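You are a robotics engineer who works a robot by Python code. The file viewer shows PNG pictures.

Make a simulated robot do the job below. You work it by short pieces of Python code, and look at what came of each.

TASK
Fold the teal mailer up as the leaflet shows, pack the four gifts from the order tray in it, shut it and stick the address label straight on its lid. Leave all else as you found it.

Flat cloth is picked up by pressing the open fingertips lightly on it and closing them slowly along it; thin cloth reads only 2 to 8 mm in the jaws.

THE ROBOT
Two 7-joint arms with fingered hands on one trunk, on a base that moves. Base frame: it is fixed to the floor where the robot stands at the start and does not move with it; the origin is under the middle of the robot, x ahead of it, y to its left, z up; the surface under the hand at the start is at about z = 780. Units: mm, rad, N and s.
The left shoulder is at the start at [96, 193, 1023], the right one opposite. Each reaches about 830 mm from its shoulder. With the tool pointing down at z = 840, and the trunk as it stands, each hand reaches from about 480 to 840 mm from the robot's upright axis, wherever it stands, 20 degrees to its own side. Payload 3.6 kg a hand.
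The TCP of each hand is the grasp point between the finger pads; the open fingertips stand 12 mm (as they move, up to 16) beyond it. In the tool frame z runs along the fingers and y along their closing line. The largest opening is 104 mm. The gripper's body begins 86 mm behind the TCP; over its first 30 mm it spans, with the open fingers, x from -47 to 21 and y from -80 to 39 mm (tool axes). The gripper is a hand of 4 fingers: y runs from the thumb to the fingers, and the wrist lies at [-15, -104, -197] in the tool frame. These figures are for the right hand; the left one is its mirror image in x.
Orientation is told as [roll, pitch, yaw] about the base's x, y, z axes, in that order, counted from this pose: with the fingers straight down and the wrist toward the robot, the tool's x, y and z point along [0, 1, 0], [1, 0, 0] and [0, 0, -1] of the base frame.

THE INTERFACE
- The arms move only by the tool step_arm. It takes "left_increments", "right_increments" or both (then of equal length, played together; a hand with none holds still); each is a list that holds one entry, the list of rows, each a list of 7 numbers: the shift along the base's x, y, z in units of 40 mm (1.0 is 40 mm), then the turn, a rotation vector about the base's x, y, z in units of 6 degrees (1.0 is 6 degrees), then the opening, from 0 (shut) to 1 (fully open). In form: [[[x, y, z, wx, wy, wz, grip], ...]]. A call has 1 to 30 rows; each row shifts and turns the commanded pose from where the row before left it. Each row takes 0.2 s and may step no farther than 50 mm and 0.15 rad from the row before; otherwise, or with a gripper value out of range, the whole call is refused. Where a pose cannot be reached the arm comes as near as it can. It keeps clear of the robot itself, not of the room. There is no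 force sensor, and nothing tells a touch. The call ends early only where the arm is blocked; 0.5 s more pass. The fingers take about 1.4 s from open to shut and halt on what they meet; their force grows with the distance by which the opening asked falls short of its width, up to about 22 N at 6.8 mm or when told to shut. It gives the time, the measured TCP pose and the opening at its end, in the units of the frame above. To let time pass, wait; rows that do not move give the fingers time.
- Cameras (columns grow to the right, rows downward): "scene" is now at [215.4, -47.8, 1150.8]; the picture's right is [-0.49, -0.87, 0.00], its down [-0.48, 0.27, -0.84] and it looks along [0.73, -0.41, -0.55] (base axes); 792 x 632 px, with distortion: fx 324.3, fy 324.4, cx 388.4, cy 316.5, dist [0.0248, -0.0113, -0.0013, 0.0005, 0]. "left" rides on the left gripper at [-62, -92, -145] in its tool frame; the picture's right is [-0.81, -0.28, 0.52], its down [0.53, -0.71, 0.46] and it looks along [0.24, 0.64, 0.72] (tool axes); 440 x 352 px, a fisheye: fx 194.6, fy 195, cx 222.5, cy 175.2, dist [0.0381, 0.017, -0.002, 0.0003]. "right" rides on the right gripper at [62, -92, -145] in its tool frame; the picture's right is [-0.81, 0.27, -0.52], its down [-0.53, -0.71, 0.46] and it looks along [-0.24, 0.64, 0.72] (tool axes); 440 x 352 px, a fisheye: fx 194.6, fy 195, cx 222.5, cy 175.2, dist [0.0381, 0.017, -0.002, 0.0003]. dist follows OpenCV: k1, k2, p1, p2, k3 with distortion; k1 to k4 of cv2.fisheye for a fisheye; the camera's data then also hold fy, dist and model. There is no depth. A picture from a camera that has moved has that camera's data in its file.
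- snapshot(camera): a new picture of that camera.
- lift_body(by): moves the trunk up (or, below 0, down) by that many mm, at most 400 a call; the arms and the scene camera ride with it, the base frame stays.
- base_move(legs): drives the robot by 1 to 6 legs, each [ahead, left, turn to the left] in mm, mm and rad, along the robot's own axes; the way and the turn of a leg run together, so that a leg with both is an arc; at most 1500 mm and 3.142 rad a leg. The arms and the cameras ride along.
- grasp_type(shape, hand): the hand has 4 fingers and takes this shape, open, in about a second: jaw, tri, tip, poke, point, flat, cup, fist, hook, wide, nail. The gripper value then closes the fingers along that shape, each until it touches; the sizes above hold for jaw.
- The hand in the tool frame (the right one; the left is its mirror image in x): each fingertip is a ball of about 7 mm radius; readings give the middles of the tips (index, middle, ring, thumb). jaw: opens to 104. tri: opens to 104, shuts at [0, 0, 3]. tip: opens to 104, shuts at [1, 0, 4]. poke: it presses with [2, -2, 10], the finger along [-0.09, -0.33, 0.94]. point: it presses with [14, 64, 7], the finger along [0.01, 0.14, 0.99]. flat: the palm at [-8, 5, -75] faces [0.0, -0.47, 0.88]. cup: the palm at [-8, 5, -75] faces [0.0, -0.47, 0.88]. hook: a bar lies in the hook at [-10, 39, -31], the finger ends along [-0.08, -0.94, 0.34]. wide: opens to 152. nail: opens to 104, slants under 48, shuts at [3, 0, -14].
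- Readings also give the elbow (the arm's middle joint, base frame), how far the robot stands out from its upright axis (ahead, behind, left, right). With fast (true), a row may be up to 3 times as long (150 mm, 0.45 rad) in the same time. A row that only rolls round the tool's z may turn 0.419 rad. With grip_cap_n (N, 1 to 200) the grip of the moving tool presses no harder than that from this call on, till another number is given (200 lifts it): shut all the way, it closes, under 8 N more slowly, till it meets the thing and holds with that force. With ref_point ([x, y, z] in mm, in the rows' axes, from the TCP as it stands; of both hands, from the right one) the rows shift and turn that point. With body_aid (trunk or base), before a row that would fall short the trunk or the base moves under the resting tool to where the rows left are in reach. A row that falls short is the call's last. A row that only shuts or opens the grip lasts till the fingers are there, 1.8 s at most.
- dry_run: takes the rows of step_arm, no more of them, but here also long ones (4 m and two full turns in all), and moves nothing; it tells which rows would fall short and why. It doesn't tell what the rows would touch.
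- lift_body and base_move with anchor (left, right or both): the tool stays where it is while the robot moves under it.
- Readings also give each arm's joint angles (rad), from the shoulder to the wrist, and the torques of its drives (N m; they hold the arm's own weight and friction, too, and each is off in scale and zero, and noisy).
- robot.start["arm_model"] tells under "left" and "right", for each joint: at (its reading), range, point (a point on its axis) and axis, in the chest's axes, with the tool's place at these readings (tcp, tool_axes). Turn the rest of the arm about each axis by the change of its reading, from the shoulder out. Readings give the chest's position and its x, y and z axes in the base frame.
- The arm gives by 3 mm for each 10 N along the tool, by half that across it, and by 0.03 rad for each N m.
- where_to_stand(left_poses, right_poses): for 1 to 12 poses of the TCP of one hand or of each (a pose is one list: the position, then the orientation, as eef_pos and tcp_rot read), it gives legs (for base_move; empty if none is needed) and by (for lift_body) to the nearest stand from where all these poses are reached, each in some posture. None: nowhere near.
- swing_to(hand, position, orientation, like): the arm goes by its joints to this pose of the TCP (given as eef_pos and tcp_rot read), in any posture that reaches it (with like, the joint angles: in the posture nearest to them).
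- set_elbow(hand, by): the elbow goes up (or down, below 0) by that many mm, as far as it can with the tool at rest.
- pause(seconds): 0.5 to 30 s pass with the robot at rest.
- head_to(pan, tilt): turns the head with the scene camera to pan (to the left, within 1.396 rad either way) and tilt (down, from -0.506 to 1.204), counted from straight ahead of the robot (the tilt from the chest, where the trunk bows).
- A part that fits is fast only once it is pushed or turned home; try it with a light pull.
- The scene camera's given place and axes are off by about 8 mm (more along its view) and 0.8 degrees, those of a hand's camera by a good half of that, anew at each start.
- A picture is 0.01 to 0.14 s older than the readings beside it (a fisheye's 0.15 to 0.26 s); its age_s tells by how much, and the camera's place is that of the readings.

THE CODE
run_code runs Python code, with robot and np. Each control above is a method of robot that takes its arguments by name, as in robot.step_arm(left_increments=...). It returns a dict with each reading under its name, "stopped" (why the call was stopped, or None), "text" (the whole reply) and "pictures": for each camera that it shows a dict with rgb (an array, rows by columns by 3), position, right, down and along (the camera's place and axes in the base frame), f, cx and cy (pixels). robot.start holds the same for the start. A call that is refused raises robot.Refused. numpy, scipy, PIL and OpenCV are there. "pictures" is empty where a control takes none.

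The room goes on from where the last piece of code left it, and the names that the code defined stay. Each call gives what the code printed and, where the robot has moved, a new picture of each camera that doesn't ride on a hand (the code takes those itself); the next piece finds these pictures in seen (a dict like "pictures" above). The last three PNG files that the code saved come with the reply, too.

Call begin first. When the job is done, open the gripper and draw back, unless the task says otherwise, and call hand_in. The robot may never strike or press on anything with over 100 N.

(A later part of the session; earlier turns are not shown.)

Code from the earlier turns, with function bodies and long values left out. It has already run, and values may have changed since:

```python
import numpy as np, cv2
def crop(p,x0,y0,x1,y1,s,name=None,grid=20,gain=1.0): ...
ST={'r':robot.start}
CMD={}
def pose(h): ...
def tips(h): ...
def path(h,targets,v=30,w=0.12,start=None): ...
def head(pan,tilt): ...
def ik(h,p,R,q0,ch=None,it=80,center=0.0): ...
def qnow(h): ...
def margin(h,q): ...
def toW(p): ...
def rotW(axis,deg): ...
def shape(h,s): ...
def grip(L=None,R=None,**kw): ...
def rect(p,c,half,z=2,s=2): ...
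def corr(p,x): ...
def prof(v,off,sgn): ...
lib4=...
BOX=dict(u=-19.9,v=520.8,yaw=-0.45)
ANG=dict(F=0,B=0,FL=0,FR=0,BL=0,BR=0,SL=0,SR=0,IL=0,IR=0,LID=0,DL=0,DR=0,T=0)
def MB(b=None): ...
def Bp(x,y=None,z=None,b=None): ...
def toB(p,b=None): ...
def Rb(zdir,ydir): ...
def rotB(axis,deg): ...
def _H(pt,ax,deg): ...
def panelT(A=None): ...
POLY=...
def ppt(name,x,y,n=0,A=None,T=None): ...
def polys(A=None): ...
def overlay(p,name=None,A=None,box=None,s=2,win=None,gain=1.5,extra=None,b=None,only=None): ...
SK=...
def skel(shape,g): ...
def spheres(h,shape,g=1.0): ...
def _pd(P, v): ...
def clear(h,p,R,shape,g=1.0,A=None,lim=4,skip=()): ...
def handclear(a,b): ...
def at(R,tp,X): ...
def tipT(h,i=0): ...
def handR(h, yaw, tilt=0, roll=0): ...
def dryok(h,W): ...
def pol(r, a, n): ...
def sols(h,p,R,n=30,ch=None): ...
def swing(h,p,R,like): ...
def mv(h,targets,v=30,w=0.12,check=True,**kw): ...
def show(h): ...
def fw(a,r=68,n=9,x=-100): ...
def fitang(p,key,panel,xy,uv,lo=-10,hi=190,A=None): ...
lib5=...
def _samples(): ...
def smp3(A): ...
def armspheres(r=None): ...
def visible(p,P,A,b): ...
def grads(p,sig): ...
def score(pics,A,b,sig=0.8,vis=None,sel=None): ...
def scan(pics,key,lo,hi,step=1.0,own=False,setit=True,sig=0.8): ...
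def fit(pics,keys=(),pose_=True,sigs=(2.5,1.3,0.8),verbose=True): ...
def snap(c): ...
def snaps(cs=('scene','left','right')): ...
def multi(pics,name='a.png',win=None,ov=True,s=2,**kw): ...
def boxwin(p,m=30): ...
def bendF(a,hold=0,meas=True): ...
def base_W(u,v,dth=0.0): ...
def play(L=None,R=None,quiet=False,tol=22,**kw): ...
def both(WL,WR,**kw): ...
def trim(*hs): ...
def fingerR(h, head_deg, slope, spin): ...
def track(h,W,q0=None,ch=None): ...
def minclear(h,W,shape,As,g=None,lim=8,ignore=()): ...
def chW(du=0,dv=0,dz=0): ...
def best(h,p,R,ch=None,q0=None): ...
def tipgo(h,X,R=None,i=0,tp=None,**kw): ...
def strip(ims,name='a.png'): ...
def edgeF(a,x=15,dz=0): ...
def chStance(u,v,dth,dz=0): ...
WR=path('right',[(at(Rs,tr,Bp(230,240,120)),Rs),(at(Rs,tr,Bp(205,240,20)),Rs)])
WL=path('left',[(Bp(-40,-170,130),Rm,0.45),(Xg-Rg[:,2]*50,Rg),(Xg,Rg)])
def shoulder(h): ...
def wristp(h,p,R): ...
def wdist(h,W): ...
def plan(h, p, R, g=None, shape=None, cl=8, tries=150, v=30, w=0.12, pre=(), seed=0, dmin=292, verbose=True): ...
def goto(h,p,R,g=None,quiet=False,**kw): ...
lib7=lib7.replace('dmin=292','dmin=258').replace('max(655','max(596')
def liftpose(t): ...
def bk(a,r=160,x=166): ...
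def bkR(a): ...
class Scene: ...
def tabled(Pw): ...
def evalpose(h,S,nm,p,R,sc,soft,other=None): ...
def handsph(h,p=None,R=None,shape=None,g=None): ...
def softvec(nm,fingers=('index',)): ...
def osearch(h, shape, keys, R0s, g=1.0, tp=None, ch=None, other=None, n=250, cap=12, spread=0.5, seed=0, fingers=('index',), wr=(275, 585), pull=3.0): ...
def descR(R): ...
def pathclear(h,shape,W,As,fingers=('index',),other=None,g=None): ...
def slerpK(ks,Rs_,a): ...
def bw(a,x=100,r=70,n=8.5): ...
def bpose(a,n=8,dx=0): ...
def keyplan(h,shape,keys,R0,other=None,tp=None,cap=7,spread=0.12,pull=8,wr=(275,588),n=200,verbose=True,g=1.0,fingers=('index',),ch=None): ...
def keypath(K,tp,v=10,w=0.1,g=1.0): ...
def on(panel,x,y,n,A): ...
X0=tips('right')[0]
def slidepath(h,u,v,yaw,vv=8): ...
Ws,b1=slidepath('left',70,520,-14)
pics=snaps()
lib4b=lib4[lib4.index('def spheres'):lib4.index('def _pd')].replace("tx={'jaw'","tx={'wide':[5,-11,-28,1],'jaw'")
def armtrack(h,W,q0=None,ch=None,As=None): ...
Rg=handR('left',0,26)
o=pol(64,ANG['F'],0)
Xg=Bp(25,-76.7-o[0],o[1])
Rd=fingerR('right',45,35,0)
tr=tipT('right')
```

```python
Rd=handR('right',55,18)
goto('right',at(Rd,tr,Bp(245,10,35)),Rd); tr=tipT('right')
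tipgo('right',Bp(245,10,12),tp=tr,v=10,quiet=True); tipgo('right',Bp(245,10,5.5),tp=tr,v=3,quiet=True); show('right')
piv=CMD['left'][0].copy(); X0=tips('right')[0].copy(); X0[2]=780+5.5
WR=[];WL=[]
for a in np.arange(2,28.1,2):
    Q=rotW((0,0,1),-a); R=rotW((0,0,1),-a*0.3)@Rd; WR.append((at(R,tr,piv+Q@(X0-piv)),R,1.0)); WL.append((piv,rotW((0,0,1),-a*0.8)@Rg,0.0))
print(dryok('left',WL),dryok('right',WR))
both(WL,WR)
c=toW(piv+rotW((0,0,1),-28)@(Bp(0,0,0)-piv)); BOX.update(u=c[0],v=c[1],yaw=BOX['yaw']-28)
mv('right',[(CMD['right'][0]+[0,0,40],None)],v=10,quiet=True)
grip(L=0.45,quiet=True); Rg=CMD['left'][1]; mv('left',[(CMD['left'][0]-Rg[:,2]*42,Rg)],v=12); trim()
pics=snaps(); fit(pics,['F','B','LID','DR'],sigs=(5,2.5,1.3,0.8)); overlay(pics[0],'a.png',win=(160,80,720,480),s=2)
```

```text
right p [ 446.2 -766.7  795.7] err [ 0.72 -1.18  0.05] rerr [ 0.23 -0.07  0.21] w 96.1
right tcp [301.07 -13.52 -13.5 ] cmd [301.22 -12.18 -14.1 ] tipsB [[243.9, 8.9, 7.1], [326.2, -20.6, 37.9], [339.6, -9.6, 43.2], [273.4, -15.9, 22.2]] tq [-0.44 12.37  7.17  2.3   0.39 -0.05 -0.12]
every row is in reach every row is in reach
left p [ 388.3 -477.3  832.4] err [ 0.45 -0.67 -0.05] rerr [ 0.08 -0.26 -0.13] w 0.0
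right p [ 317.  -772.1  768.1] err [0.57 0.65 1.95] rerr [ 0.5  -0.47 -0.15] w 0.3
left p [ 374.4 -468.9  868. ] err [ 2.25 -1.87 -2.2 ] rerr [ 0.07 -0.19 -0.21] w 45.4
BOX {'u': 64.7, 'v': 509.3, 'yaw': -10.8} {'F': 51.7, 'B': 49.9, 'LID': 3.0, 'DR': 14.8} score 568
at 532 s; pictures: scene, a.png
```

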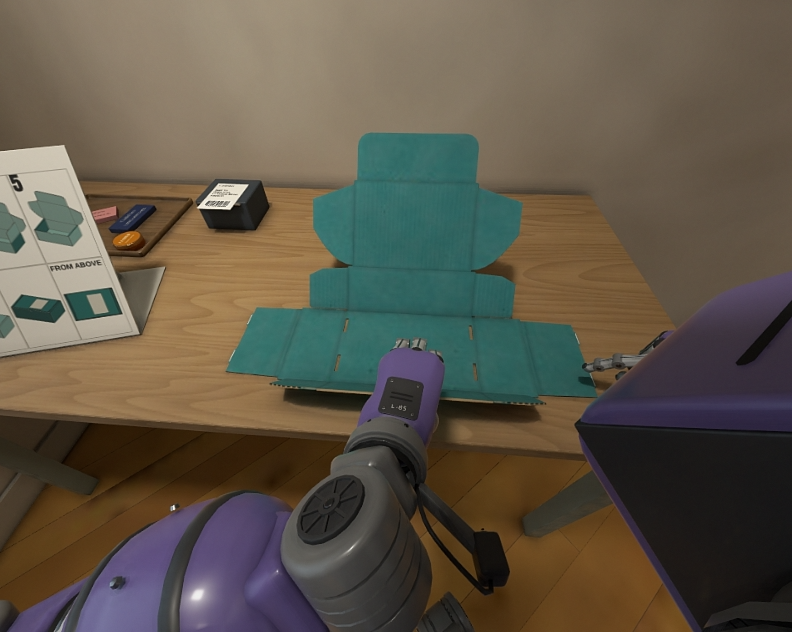

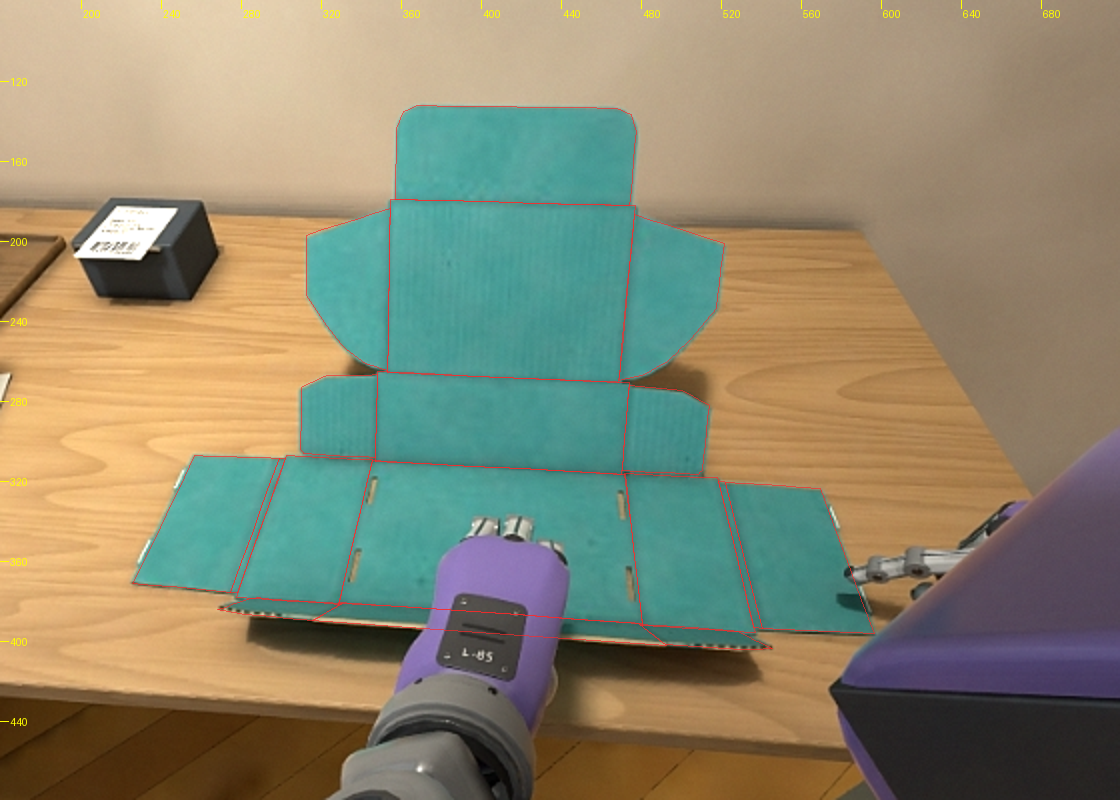

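```python
A=dict(B=50,LID=4,DR=15)
for st in [(150,90,0.45),(180,80,0.6),(200,70,0.5),(150,100,0.3)]:
    ch=chStance(*st)
    X=on('LID',88,200,8,A)[0]
    o=osearch('right','point',[(X,A)],[rotB((1,0,0),-35)@handR('right',100,25)],ch=ch,tp=tr,spread=0.15,pull=6,cap=7,wr=(275,560))[0]; R=o[1]
    Wi=[(at(R,tr,on('LID',88+dx,200,18,A)[0]),R,1) for dx in (115,80,40,0)]
    print(st,descR(R),o[2],o[3],toW(wristp('right',*Wi[-1][:2])),armtrack('right',Wi,[1.5,0.9,-1,1,2.2,-1.6,-1.3],ch),best('left',Bp(20,-22,-3),handR('left',88),ch)[1])
```

```text
(150, 90, 0.45) z[-0.43 -0.59 -0.68] y[-0.89  0.13  0.45] (7.024024011233681, 'index1', 'DR') [546] [427.03 732.09 130.18] {'err': np.float64(0.0), 'margin': 0.27, 'q6': np.float64(1.74), 'forearm': (75, 0, 'table'), 'q': array([ 0.98,  0.88, -0.28,  0.99,  2.21, -1.6 , -1.07])} 0.63
(180, 80, 0.6) z[-0.43 -0.59 -0.68] y[-0.89  0.13  0.45] (7.134394132876363, 'index1', 'DR') [537] [427.1  732.05 129.83] {'err': np.float64(0.0), 'margin': 0.21, 'q6': np.float64(1.67), 'forearm': (75, 0, 'table'), 'q': array([ 0.74,  0.92,  0.  ,  1.07,  2.19, -1.58, -1.04])} 0.47
(200, 70, 0.5) z[-0.43 -0.59 -0.68] y[-0.89  0.13  0.45] (7.024024011233681, 'index1', 'DR') [549] [427.03 732.09 130.18] {'err': np.float64(0.0), 'margin': 0.31, 'q6': np.float64(1.64), 'forearm': (75, 0, 'table'), 'q': array([ 1.03,  0.84, -0.28,  0.96,  2.16, -1.55, -1.04])} 0.62
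(150, 100, 0.3) z[-0.42 -0.59 -0.69] y[-0.89  0.12  0.44] (7.047355664708871, 'index1', 'DR') [553] [426.15 734.17 131.51] {'err': np.float64(0.0), 'margin': 0.25, 'q6': np.float64(1.76), 'forearm': (77, 0, 'table'), 'q': array([ 1.2 ,  0.75, -0.5 ,  0.92,  2.16, -1.61, -1.06])} 0.77
at 532 s; pictures: none, as the robot has not moved
```

```python
mv('right',[(CMD['right'][0]+[0,0,110],None)],quiet=True)
goto('left',Bp(-90,-90,130),handR('left',60,10),1.0,quiet=True)
base_W(190,85,0.5); head(-0.35,0.9)
shape('left','wide'); print(ST['r']['left_fingertips'])
pics=snaps(); fit(pics,['F','B','LID','DR'])
RHl=handR('left',90,1.5); pHl=Bp(18,-22,-3.5)
goto('left',pHl+[0,0,45],RHl)
mv('left',[(pHl+[0,0,8],RHl)],v=12,quiet=True); show('left')
for dz in (2,-2,-6,-9): mv('left',[(pHl+[0,0,dz],RHl)],v=3,quiet=True); show('left')
```

```text
base None [61.8, -533.4, 0.278]
[[-6.2, 80.8, -12.9], [11.4, 81.9, -11.8], [27.2, 81.6, -15.1], [0.2, -84.1, -14.1]]
BOX {'u': 64.3, 'v': 508.6, 'yaw': -10.9} {'F': 54.0, 'B': 50.5, 'LID': 2.4, 'DR': 16.2} score 489
left p [ 473.6 -507.6  820.6] err [-0.25 -0.74 -0.9 ] rerr [-0.24 -0.15  0.12] w 151.7
left tcp [ 17.8  -21.92   5.3 ] cmd [ 18.  -22.    4.5] tipsB [[98.7, -27.4, 21.3], [100.2, -11.4, 19.4], [100.6, 6.0, 23.8], [-65.1, -21.6, 19.2]] tq [15.39  0.96  6.86  1.21  0.6   0.33  0.  ]
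left tcp [ 17.77 -21.61  -0.3 ] cmd [ 18.  -22.   -1.5] tipsB [[98.6, -26.9, 16.1], [100.1, -10.9, 14.2], [100.4, 6.5, 18.7], [-65.2, -21.4, 13.1]] tq [15.7  -0.04  6.82  1.18  0.62  0.32 -0.01]
left tcp [ 17.8  -21.92  -4.9 ] cmd [ 18.  -22.   -5.5] tipsB [[98.6, -27.2, 11.3], [100.2, -11.2, 9.5], [100.5, 6.2, 13.9], [-66.4, -22.5, 8.2]] tq [15.74  0.09  6.09  1.52  0.53  0.32  0.01]
left tcp [ 18.1 -20.6  -5.3] cmd [ 18.  -22.   -9.5] tipsB [[99.0, -26.0, 10.4], [100.6, -10.0, 8.6], [100.9, 7.4, 13.1], [-66.0, -20.5, 9.5]] tq [12.65  0.05  4.96  0.36  0.21  0.35 -0.12]
left tcp [ 19.   -19.89  -6.5 ] cmd [ 18.  -22.  -12.5] tipsB [[99.9, -25.3, 9.4], [103.3, -9.1, 8.9], [101.8, 8.1, 12.0], [-64.8, -21.2, 7.7]] tq [11.6   0.53  3.26  0.25 -0.17  0.35 -0.11]
at 545 s; pictures: scene
```

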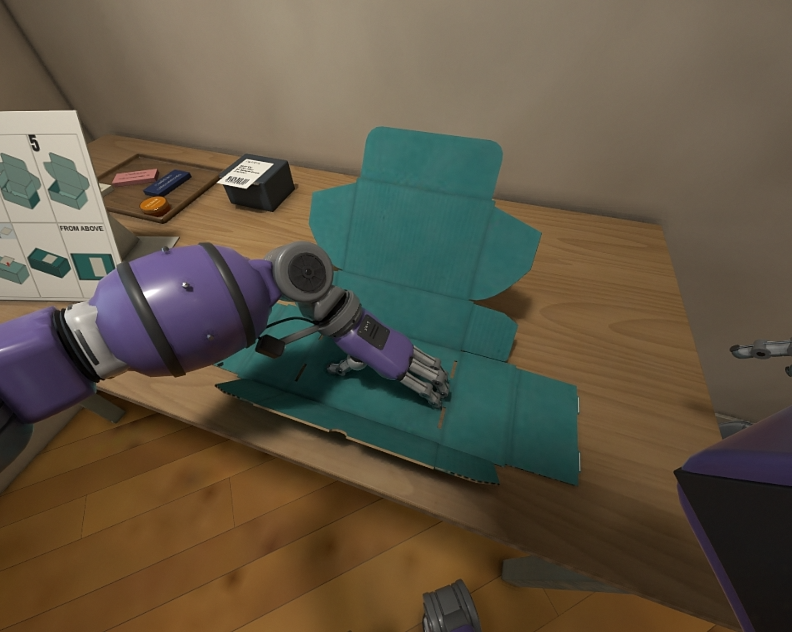

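```python
oth=handsph('left'); tr=tipT('right')
for panel,yy in [('B',146),('LID',178),('LID',195)]:
    lid=lambda a: 3 if a<=98 else 3-(a-98)*1.5
    keys=[on(panel,88,yy,8.5,dict(B=a,LID=lid(a)))+(rotB((1,0,0),(a-90)*0.8-3)@handR('right',105,18),) for a in (50,70,95,120)]
    K=keyplan('right','point',keys,None,other=oth,tp=tr,cap=8,wr=(275,570))
    R=K[0][1]; Kin=[(on(panel,88+dx,yy,20,ANG)[0],R,dict(ANG)) for dx in (125,0)]
    Wk,As=keypath(Kin+K,tr,v=14); print(panel,yy,pathclear('right','point',Wk,As,other=oth),armtrack('right',Wk,[1.0,0.9,-0.3,1,2.2,-1.6,-1.0],As=As))
```

```text
[ 88. 128.  49.] z[-0.29 -0.65 -0.71] y[-0.91 -0.05  0.41] (8.0, 'index1', 'LID') [557]
[ 88. 108.  63.] z[-0.29 -0.4  -0.87] y[-0.92 -0.14  0.37] (8.0, 'thumb_tip', 'BR') [487]
[88. 79. 71.] z[-0.3  -0.06 -0.95] y[-0.92 -0.25  0.3 ] (8.6, 'thumb_tip', 'BR') [400]
[88. 49. 65.] z[-0.35  0.08 -0.93] y[-0.88 -0.37  0.29] (8.1, 'index1', 'LID') [365]
B 146 [(7.6, 15, 'thumb_tip', 'BR'), (7.7, 11, 'thumb_tip', 'BR'), (7.7, 12, 'thumb_tip', 'BR')] {'err': np.float64(0.0), 'margin': 0.17, 'q6': np.float64(1.84), 'forearm': (40, 0, 'table'), 'q': array([ 0.25,  0.94,  0.21,  2.04,  1.71, -1.08, -1.2 ])}
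[ 88. 148.  74.] z[-0.3  -0.63 -0.71] y[-0.91 -0.02  0.41] (8.1, 'index1', 'LID') [558]
[ 88. 119.  94.] z[-0.3  -0.39 -0.87] y[-0.92 -0.13  0.37] (9.4, 'index1', 'DR') [481]
[ 88.  75. 103.] z[-0.3  -0.06 -0.95] y[-0.92 -0.25  0.3 ] (12.7, 'index1', 'LID') [386]
[88. 43. 91.] z[-0.39 -0.04 -0.92] y[-0.83 -0.43  0.37] (8.0, 'index1', 'DR') [385]
LID 178 [(8.0, 20, 'index1', 'DR'), (8.1, 9, 'index1', 'LID'), (8.4, 10, 'index1', 'LID')] {'err': np.float64(0.0), 'margin': 0.15, 'q6': np.float64(1.86), 'forearm': (67, 0, 'table'), 'q': array([ 0.37,  0.94,  0.17,  1.95,  1.86, -1.22, -1.24])}
[ 88. 158.  88.] z[-0.31 -0.63 -0.71] y[-0.91 -0.02  0.41] (8.1, 'index1', 'LID') [561]
[ 88. 124. 110.] z[-0.3  -0.39 -0.87] y[-0.92 -0.13  0.37] (9.4, 'index1', 'LID') [481]
[ 88.  73. 120.] z[-0.3  -0.06 -0.95] y[-0.92 -0.25  0.3 ] (12.7, 'index1', 'LID') [379]
[ 88.  43. 108.] z[-0.39 -0.04 -0.92] y[-0.83 -0.43  0.37] (8.0, 'index1', 'DR') [379]
LID 195 [(8.0, 20, 'index1', 'DR'), (8.1, 9, 'index1', 'LID'), (8.3, 10, 'index1', 'LID')] {'err': np.float64(0.0), 'margin': 0.13, 'q6': np.float64(1.88), 'forearm': (80, 0, 'table'), 'q': array([ 0.38,  0.96,  0.19,  1.98,  1.88, -1.23, -1.2 ])}
at 545 s; pictures: none, as the robot has not moved
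```

```python
lid=lambda a: 3 if a<=98 else 3-(a-98)*1.5
keys=[on('B',88,146,8.5,dict(B=a,LID=lid(a)))+(rotB((1,0,0),(a-90)*0.8-3)@handR('right',105,18),) for a in (50,70,95,110,124)]
K=keyplan('right','point',keys,None,other=oth,tp=tr,cap=8,wr=(275,570),verbose=False)
kb=[50,70,95,110,124]; KR=[k[1] for k in K]
def bwall(a,n=8.5,dx=0,r=69.3):
    R=slerpK(kb,KR,a); return (at(R,tr,bw(a,88+dx,r,n)),R,1.0)
p0=bwall(50,20,125); goto('right',p0[0]+[0,0,15],p0[1]); tr=tipT('right')
mv('right',[bwall(50,20,110),bwall(50,20,0)],v=15); tr=tipT('right'); print(tr)
mv('right',[bwall(a) for a in range(50,106,5)],v=8); show('right'); show('left')
ANG.update(B=105,LID=-5)
pics=snaps(); scan(pics,'B',90,115,own=True); scan(pics,'LID',-30,15); fit(pics,['B','LID','DR','DL']); overlay(pics[0],'a.png',win=(160,80,680,500),s=2); multi(pics[1:],'b.png')
```

```text
right p [ 535.2 -803.3  802.1] err [-0.23 -1.05  0.02] rerr [-0.01  0.15  0.34] w 0.3
right p [ 585.  -688.   787.1] err [ 0.52 -0.72  0.02] rerr [-0.05  0.05 -0.28] w 0.3
[14.7 62.5  0. ]
right p [ 538.4 -668.1  835.6] err [ 1.19 -0.08  0.1 ] rerr [ 0.28 -0.48 -0.56] w 96.1
right tcp [140.98 100.65  55.6 ] cmd [141.37  99.52  55.5 ] tipsB [[87.4, 68.5, 70.5], [162.0, 108.1, 108.8], [162.1, 124.5, 116.5], [124.6, 73.3, 87.7]] tq [ 3.98 14.72  8.61  3.11  0.86 -0.21 -0.05]
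left tcp [ 19.61 -20.06  -6.1 ] cmd [ 18.  -22.  -12.5] tipsB [[100.5, -25.4, 9.9], [101.8, -9.2, 9.9], [102.3, 8.0, 12.5], [-64.8, -20.8, 8.2]] tq [11.66  1.66  3.42 -0.56 -0.56  0.36 -0.2 ]
BOX {'u': 65.6, 'v': 508.6, 'yaw': -10.9} {'B': 102.0, 'LID': 1.0, 'DR': 16.8, 'DL': 2.5} score 473
at 553 s; pictures: scene, a.png, b.png
```

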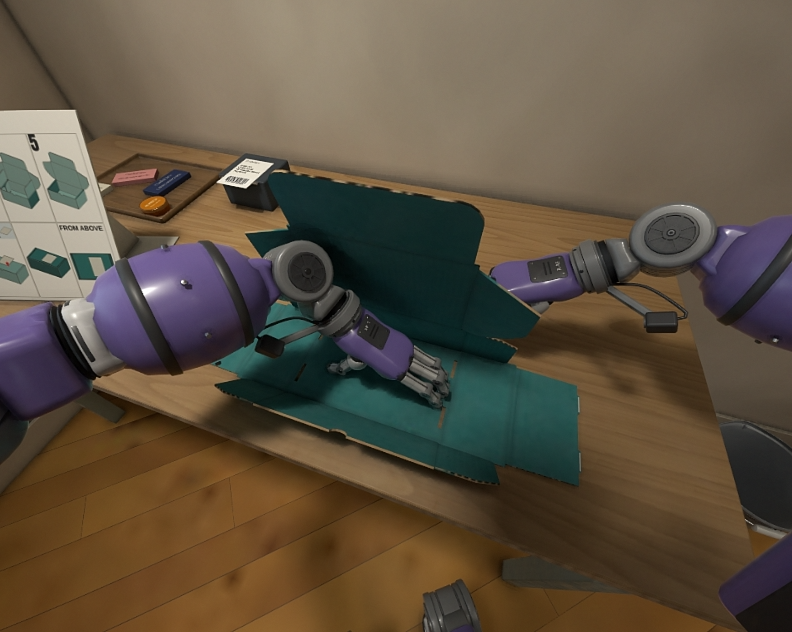

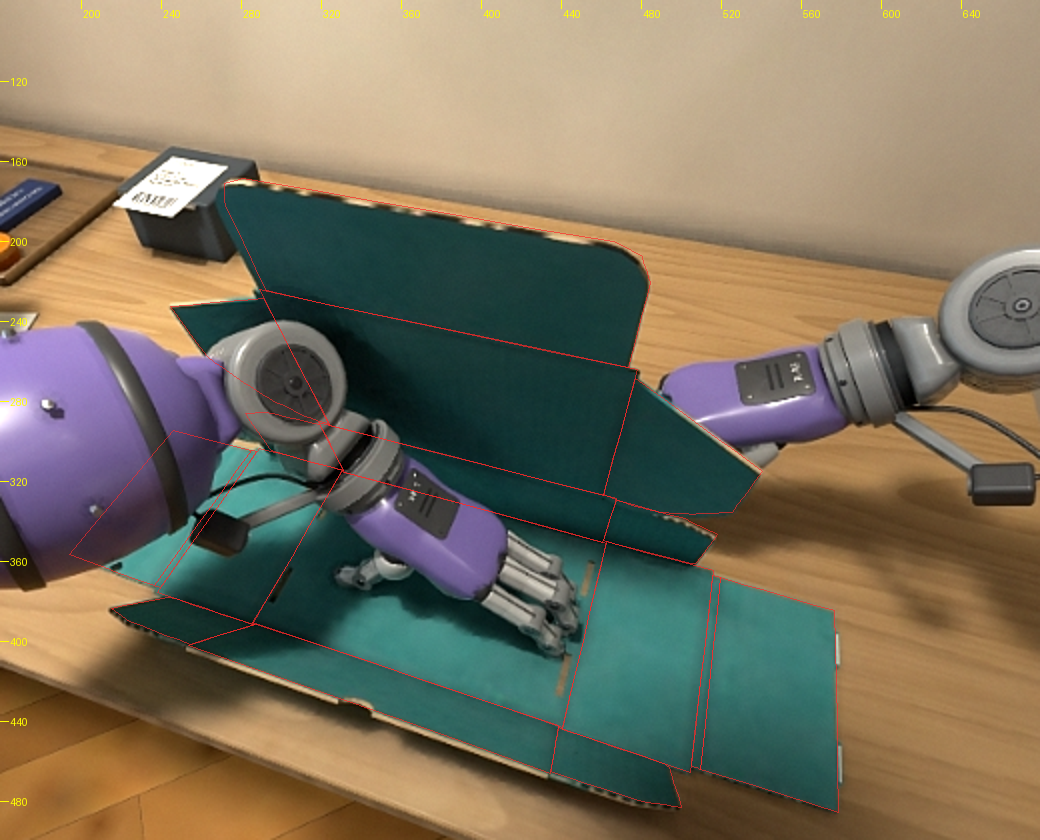

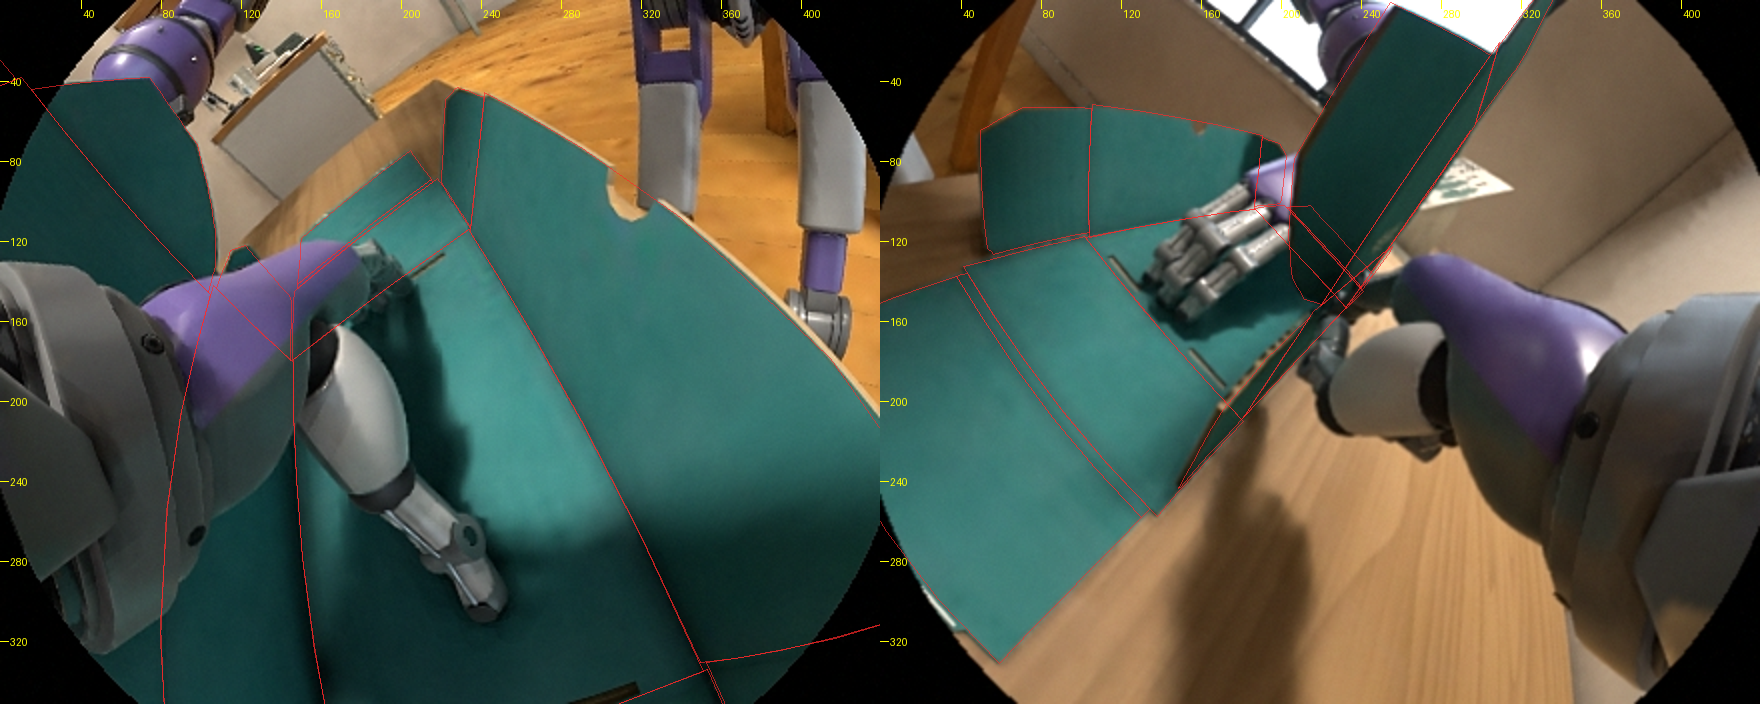

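```python
mv('right',[bwall(a) for a in (109,113,117,120)],v=5); show('right'); show('left')
ANG.update(B=116,LID=-24)
pics=snaps(); scan(pics,'B',105,125,own=True); scan(pics,'LID',-40,5); fit(pics,['B','LID','DR','DL']); overlay(pics[0],'a.png',win=(160,80,680,500),s=2)
robot.pause(seconds=30); robot.pause(seconds=20)
mv('right',[bwall(a) for a in range(115,84,-5)]+[bwall(a,n=10) for a in (80,75,70)],v=6); trim('right')
ANG.update(B=85,LID=-15)
pics=snaps(); scan(pics,'B',70,100,own=True); scan(pics,'LID',-40,5); fit(pics,['B','LID','DR','DL']); multi(pics[1:],'b.png')
```

```text
right p [ 531.4 -662.2  834. ] err [ 3.33 -1.29  3.3 ] rerr [ 0.52 -0.56 -1.1 ] w 96.1
right tcp [137.03  91.65  54.  ] cmd [137.15  88.07  50.7 ] tipsB [[87.1, 57.8, 67.7], [160.7, 96.4, 106.4], [160.0, 112.1, 115.4], [125.0, 60.3, 84.4]] tq [ 2.14 12.17  3.61  4.2   0.86 -1.23 -0.08]
left tcp [ 17.92 -20.59  -5.4 ] cmd [ 16.72 -22.25 -12.5 ] tipsB [[98.8, -26.0, 10.5], [101.6, -10.0, 9.1], [100.7, 7.4, 13.0], [-66.4, -19.6, 8.3]] tq [12.06  1.44  3.61 -0.63 -0.63  0.48 -0.17]
BOX {'u': 65.1, 'v': 507.8, 'yaw': -11.4} {'B': 123.6, 'LID': -31.0, 'DR': 4.7, 'DL': 19.9} score 383
right p [ 564.5 -682.7  814.8] err [-0.27 -0.77  0.04] rerr [ 0.01 -0.22 -0.21] w 0.0
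BOX {'u': 65.1, 'v': 506.0, 'yaw': -12.7} {'B': 88.0, 'LID': -7.0, 'DR': 14.3, 'DL': 25.4} score 421
at 607 s; pictures: scene, a.png, b.png
```

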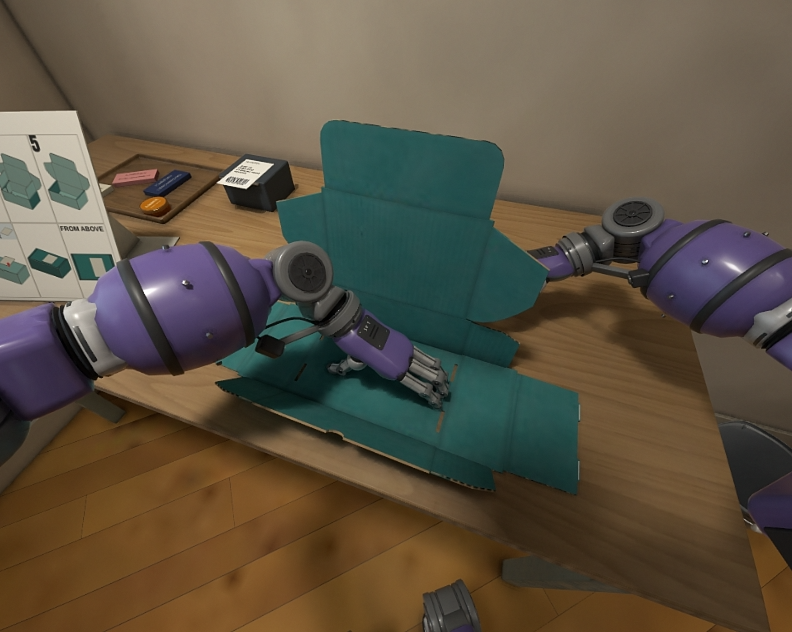

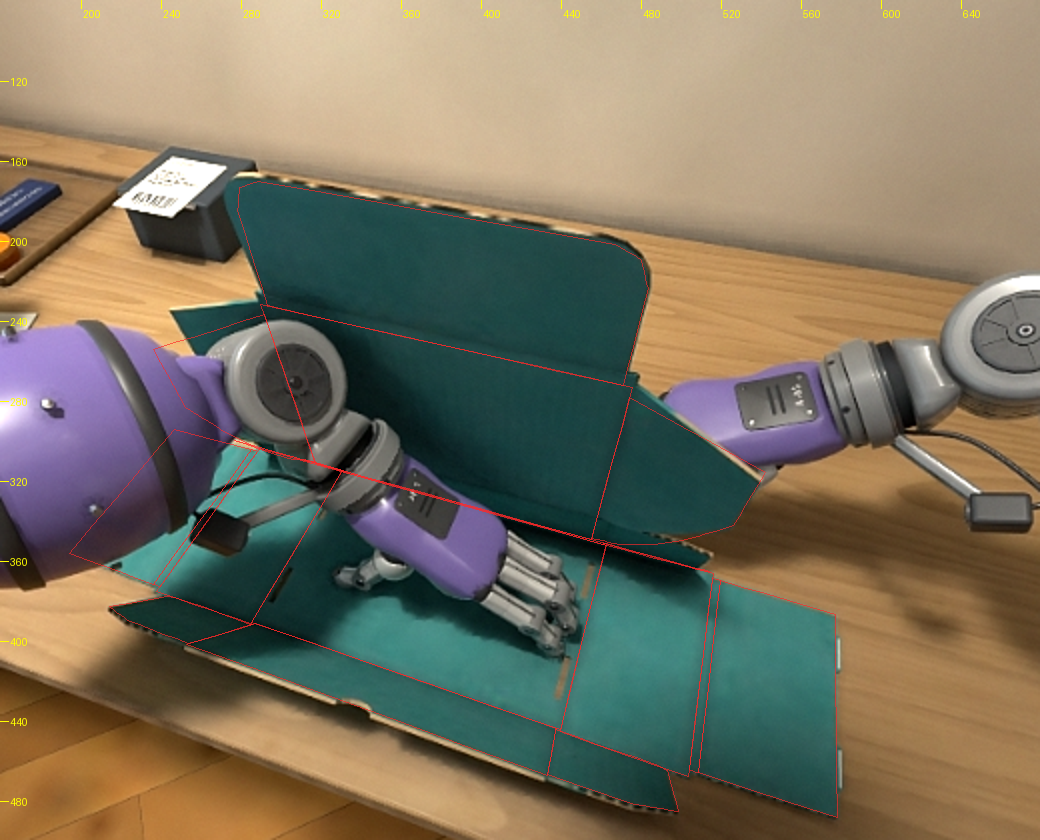

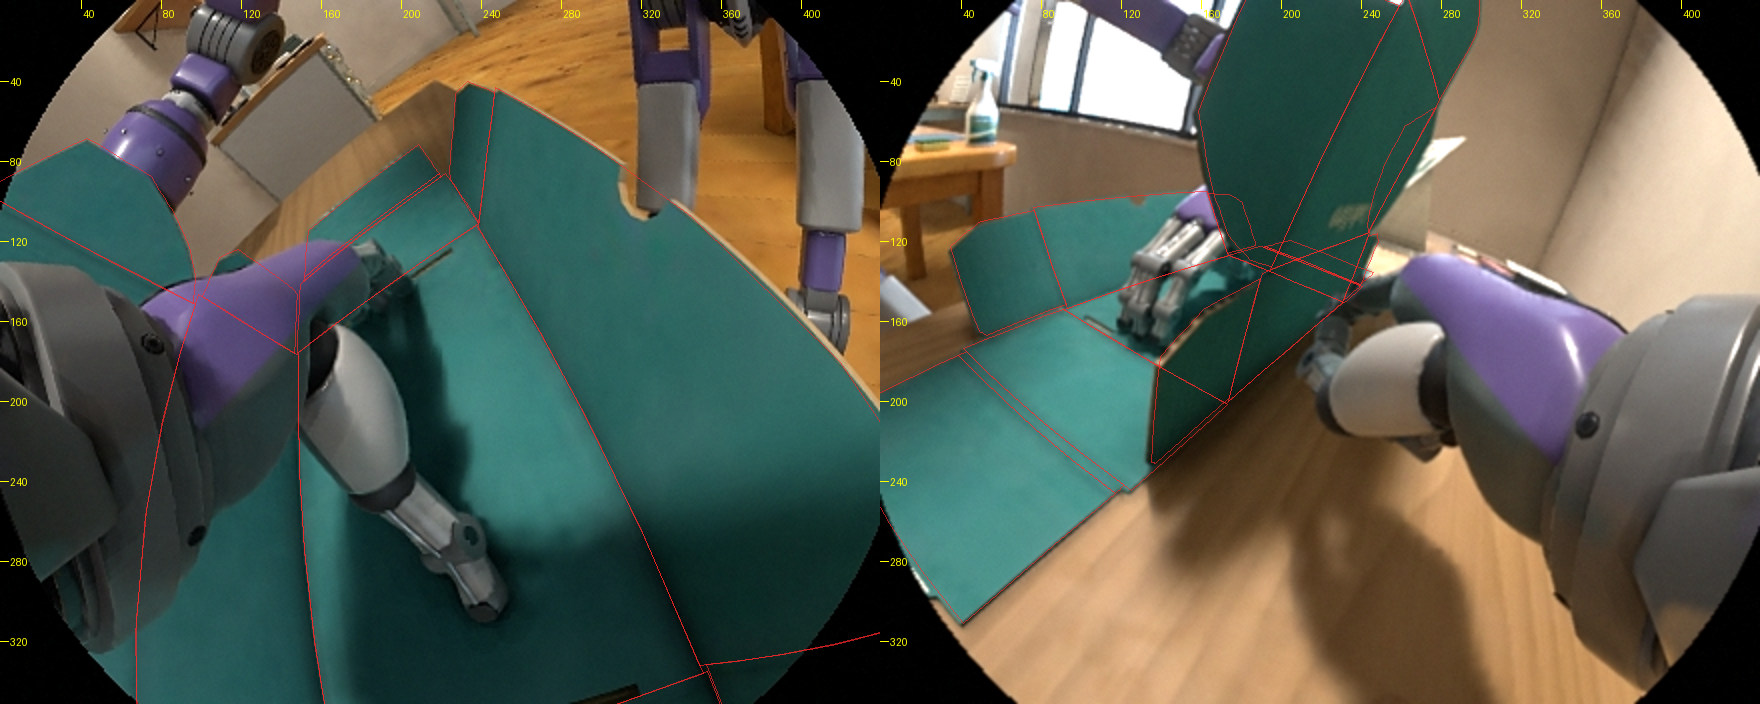

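```python
ANG['DL']=2.5
im=crop(pics[2],205,80,275,135,10,'a.png',gain=2.0)
mv('right',[bwall(70,12,125)[:2]],v=20,quiet=True); trim('right')
mv('left',[(CMD['left'][0]+[0,0,25],None)],v=8,quiet=True); trim('left')
pics=snaps(); fit(pics,['F','B','LID','DR']);
RHl=handR('left',90,1.5); pHl=Bp(0,8,-3.5)
print(clear('left',pHl,RHl,'wide',A={'F':120},lim=10))
mv('left',[(pHl+[0,0,16],RHl),(pHl+[0,0,6],RHl)],v=12,quiet=True); mv('left',[(pHl-[0,0,9],RHl)],v=3,quiet=True); show('left')
oth=handsph('left')
keys=[on('F',60,-144,8.5,dict(F=a))+(rotB((1,0,0),-(a-90)*0.5)@handR('right',40,30),) for a in (50,70,95,120)]
K=keyplan('right','point',keys,None,other=oth,tp=tr,cap=8,wr=(285,570))
Wk,As=keypath(K,tr,v=14); print(pathclear('right','point',Wk,As,other=oth),armtrack('right',Wk,As=As))
```

```text
BOX {'u': 64.7, 'v': 506.6, 'yaw': -12.7} {'F': 53.7, 'B': 86.9, 'LID': -5.9, 'DR': 14.7} score 474
{'base': ('middle_tip', -1.5), 'table': ('middle_tip', 0.5)}
left tcp [-0.01  7.42 -6.3 ] cmd [ -0.    8.  -12.5] tipsB [[80.9, 2.1, 9.7], [83.4, 18.6, 9.2], [82.7, 35.5, 12.4], [-84.2, 7.6, 7.7]] tq [11.08  1.7   3.05  0.22 -0.18  0.01 -0.12]
[  60. -126.   47.] z[-0.32  0.66 -0.68] y[-0.56  0.45  0.7 ] (9.1, 'index2', 'F') [314]
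[  60. -108.   61.] z[-0.36  0.57 -0.74] y[-0.49  0.56  0.67] (12.9, 'index2', 'F') [285]
[ 60. -79.  69.] z[-0.35  0.59 -0.73] y[-0.38  0.62  0.68] (17.8, 'index2', 'F') [285]
[ 60. -50.  64.] z[-0.5   0.5  -0.71] y[-0.3   0.67  0.68] (11.5, 'ring1', 'FR') [285]
[(10.9, 0, 'index2', 'F'), (11.5, 7, 'ring1', 'FR'), (12.9, 1, 'index2', 'F')] {'err': np.float64(18.1), 'margin': 0.02, 'q6': np.float64(0.35), 'forearm': (75, 7, 'table'), 'q': array([-0.59, -0.38, -0.16,  2.35,  2.42, -0.19, -2.58])}
at 613 s; pictures: scene, a.png
```

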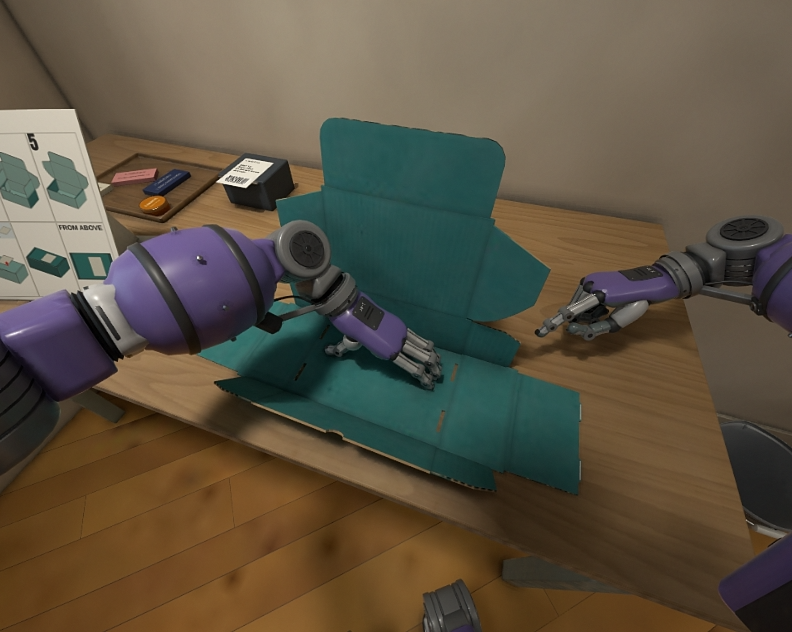

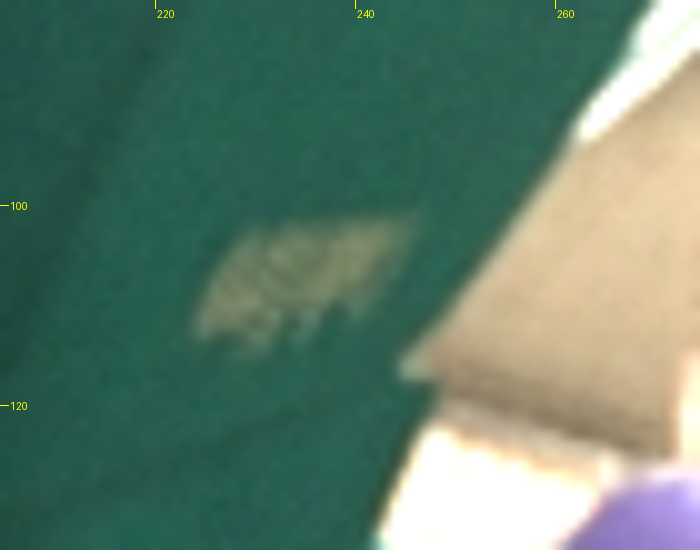

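```python
mv('left',[(CMD['left'][0]+[0,0,25],None)],v=8,quiet=True); trim('left')
goto('left',Bp(-20,-20,130),handR('left',80,5),quiet=True)
mv('right',[(CMD['right'][0]+MB()@np.array([70,0,40]),None)],quiet=True)
goto('right',at(handR('right',70,20),tr,Bp(300,-40,150)),handR('right',70,20),quiet=True)
base_W(70,-20,0.5); base_W(70,-20,0.0); head(0,0.85)
print(toB(pose('left')[0]),toB(pose('right')[0]),qnow('left'),qnow('right'))
pics=snaps(); fit(pics,['F','B','LID','DR','DL'])
RHl=handR('left',88,1.5); pHl=Bp(0,8,-3.5)
goto('left',pHl+[0,0,45],RHl)
mv('left',[(pHl+[0,0,6],RHl)],v=12,quiet=True); mv('left',[(pHl-[0,0,9],RHl)],v=3,quiet=True); show('left')
oth=handsph('left')
keys=[on('F',60,-144,8.5,dict(F=a))+(rotB((1,0,0),-(a-90)*0.4)@handR('right',40,25),) for a in (50,70,95,120)]
K=keyplan('right','point',keys,None,other=oth,tp=tr,cap=8,wr=(295,570))
Wk,As=keypath(K,tr,v=14); print(pathclear('right','point',Wk,As,other=oth),armtrack('right',Wk,As=As))
```

```text
base None [-18.0, -390.7, 0.292]
base None [-15.2, -389.7, -0.205]
[ 85.61 -82.96 129.3 ] [ 407.69 -286.98  128.7 ] [ 1.95  0.41 -1.5   1.62  2.05 -1.17 -1.03] [-0.69  0.1   1.33  2.47  2.09 -1.25 -1.15]
BOX {'u': 64.7, 'v': 504.8, 'yaw': -12.5} {'F': 55.6, 'B': 85.6, 'LID': -4.2, 'DR': 16.5, 'DL': -25.3} score 428
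left p [ 504.4 -502.8  821. ] err [-0.17 -0.95 -0.5 ] rerr [0.17 0.24 0.18] w 152.1
left tcp [-0.91  8.17 -5.5 ] cmd [ -0.    8.  -12.5] tipsB [[80.1, 5.2, 10.3], [82.6, 22.2, 10.3], [81.0, 38.6, 13.1], [-85.6, 4.4, 9.1]] tq [12.33  1.27  2.94 -0.01 -0.16  0.22 -0.01]
[  60. -126.   47.] z[-0.34  0.61 -0.72] y[-0.53  0.5   0.68] (8.1, 'index2', 'F') [296]
[  60. -108.   61.] z[-0.43  0.55 -0.72] y[-0.52  0.5   0.69] (11.0, 'ring1', 'FR') [295]
[ 60. -79.  69.] z[-0.5   0.42 -0.76] y[-0.48  0.59  0.65] (8.8, 'ring1', 'FR') [296]
[ 60. -50.  64.] z[-0.26 -0.11 -0.96] y[-0.66  0.75  0.09] (8.2, 'ring1', 'FR') [295]
[(7.5, 8, 'ring1', 'FR'), (7.5, 9, 'ring1', 'FR'), (7.6, 7, 'ring1', 'FR')] {'err': np.float64(0.0), 'margin': 0.12, 'q6': np.float64(1.41), 'forearm': (90, 4, 'table'), 'q': array([ 0.61,  0.5 , -0.23,  2.32,  0.77, -1.41,  0.22])}
at 629 s; pictures: scene
```

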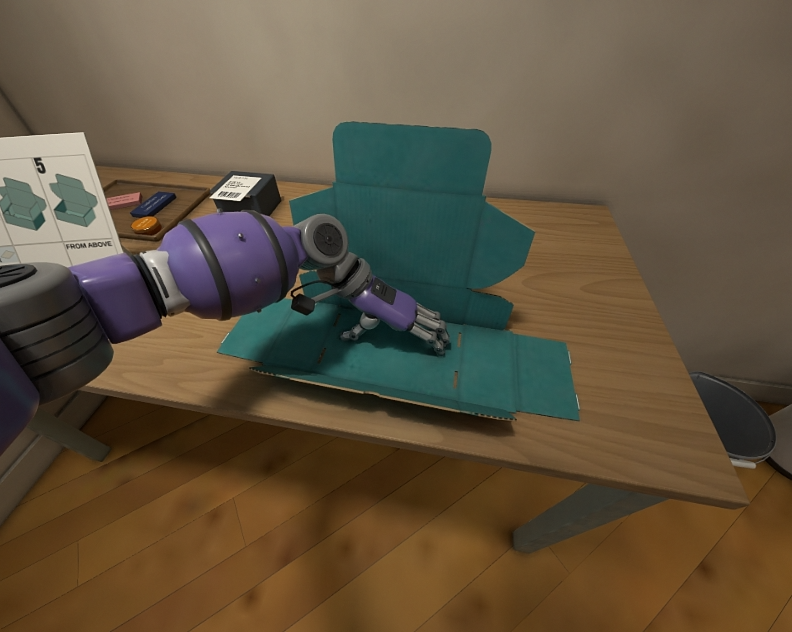

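```python
ANG['DL']=2.5
kb=[50,70,95,120]; KR=[k[1] for k in K]
def fwall(a,n=8.5,x=60,r=67.3):
    R=slerpK(kb,KR,a); o=pol(r,a,n); return (at(R,tr,Bp(x,-76.7-o[0],o[1])),R,1.0)
p0=fwall(52,28); goto('right',p0[0],p0[1]); tr=tipT('right'); print(qnow('right'))
mv('right',[fwall(a) for a in list(range(52,118,5))+[118]],v=8); show('right'); show('left')
ANG['F']=116
pics=snaps(); scan(pics,'F',100,130); fit(pics,['F']); overlay(pics[0],'a.png',win=(160,80,680,500),s=2)
robot.pause(seconds=30)
mv('right',[fwall(a) for a in range(113,69,-6)],v=8); trim('right')
pics=snaps(); scan(pics,'F',70,110); fit(pics,['F','B']); multi(pics[1:],'b.png')
```

```text
Traceback (most recent call last):
  File "code87", line 6, in <module>
    p0=fwall(52,28); goto('right',p0[0],p0[1]); tr=tipT('right'); print(qnow('right'))
                     ~~~~^^^^^^^^^^^^^^^^^^^^^
RuntimeError: no path 0.6666666666666666{'table': ('index_tip', 0.1, 15)}
at 629 s; pictures: scene
```

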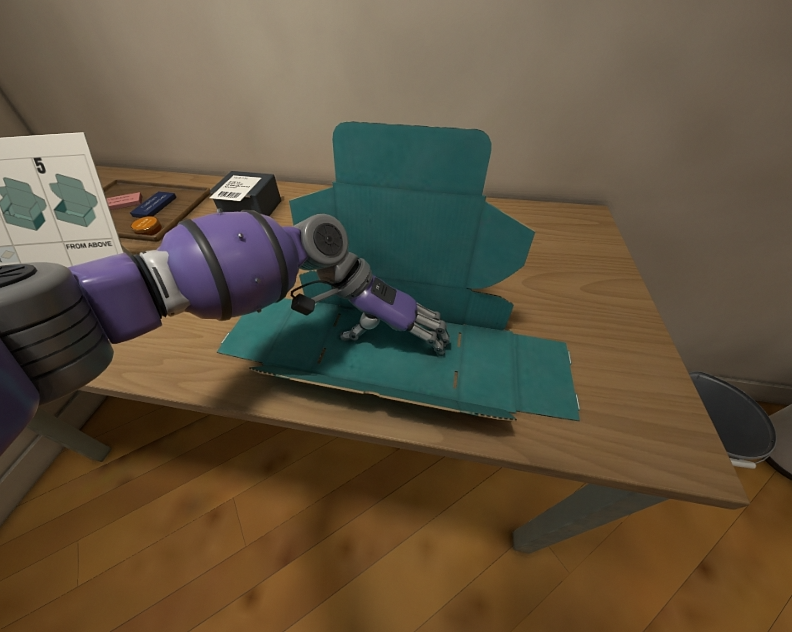

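```python
def repair(h,W,a,dmin,v=30,w=0.12):
    s=shoulder(h); out=[]
    for p,R,g in W[:-1]:
        wv=wristp(h,p,R)-s; d=np.linalg.norm(wv)
        out.append((p+wv/d*(dmin-d),R,g) if d<dmin else (p,R,g))
    return path(h,out+[W[-1]],v*1.4,w*1.2,start=a)
lib7=lib7.replace("W=path(h,vias+[(p,R,g)],v,w,start=a); d=wdist(h,W)","W=path(h,vias+[(p,R,g)],v,w,start=a); W=repair(h,W,a,dmin+6+(k%3)*12,v,w); d=wdist(h,W)")
exec(lib7)
print(wdist('right',[CMD['right'],p0]))
goto('right',p0[0],p0[1]); tr=tipT('right'); print(qnow('right'))
Wf=path('right',[fwall(a) for a in list(range(52,118,5))+[118]],v=8); print(dryok('right',Wf))
```

```text
[255.57 302.25]
right p [ 306.4 -525.7  776.3] err [ 0.43 -0.34  0.13] rerr [-0.34 -0.04  0.06] w 0.0
[-0.25  0.16 -0.21  2.29  1.03 -0.19 -1.24]
every row is in reach
at 632 s; pictures: scene
```

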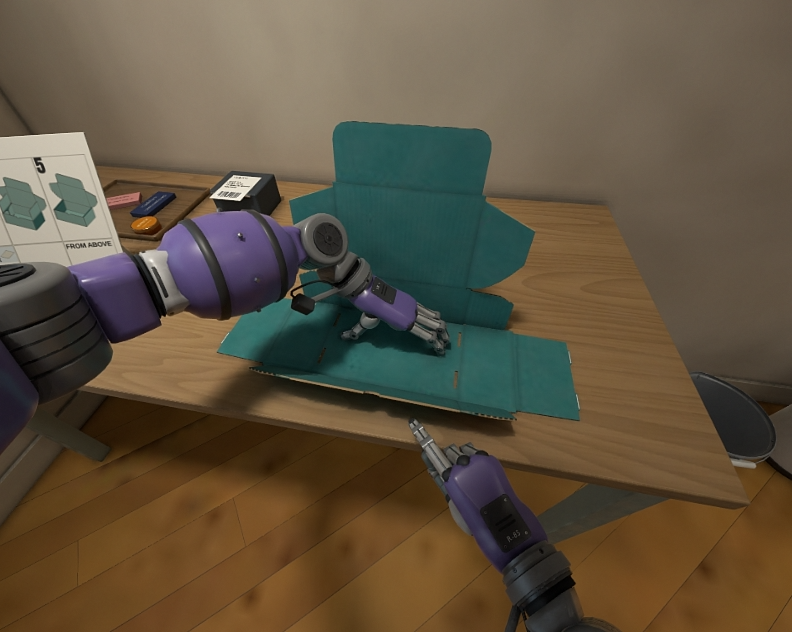

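```python
mv('right',[fwall(a) for a in list(range(52,118,5))+[118]],v=8); show('right'); show('left')
ANG['F']=116
pics=snaps(); scan(pics,'F',100,130); fit(pics,['F']); overlay(pics[0],'a.png',win=(160,80,680,500),s=2)
robot.pause(seconds=30)
mv('right',[fwall(a) for a in range(113,69,-6)],v=8); trim('right')
pics=snaps(); scan(pics,'F',70,110); fit(pics,['F','B']); multi(pics[1:],'b.png')
```

```text
right p [ 367.  -562.1  832.3] err [-0.98 -0.7   0.74] rerr [ 0.08 -0.28  0.15] w 0.0
right tcp [112.25 -91.77  52.3 ] cmd [111.21 -91.17  51.56] tipsB [[60.8, -53.4, 65.9], [138.9, -88.2, 103.3], [154.3, -78.8, 105.0], [86.9, -78.5, 87.3]] tq [ 4.56  3.22  3.57  3.34 -0.37  0.51 -0.08]
left tcp [ 0.72  8.7  -4.8 ] cmd [ -0.    8.  -12.5] tipsB [[81.7, 5.7, 11.2], [82.2, 22.3, 10.2], [82.5, 39.1, 14.1], [-83.8, 6.4, 9.4]] tq [11.57  1.74  2.95 -0.14 -0.24 -0.18 -0.12]
BOX {'u': 65.9, 'v': 505.4, 'yaw': -12.3} {'F': 114.6} score 457
right p [ 336.3 -540.2  798.3] err [-0.76 -0.31  0.  ] rerr [ 0.33 -0.11  0.04] w 95.9
BOX {'u': 65.5, 'v': 506.1, 'yaw': -12.3} {'F': 92.3, 'B': 85.6} score 471
at 669 s; pictures: scene, a.png, b.png
```

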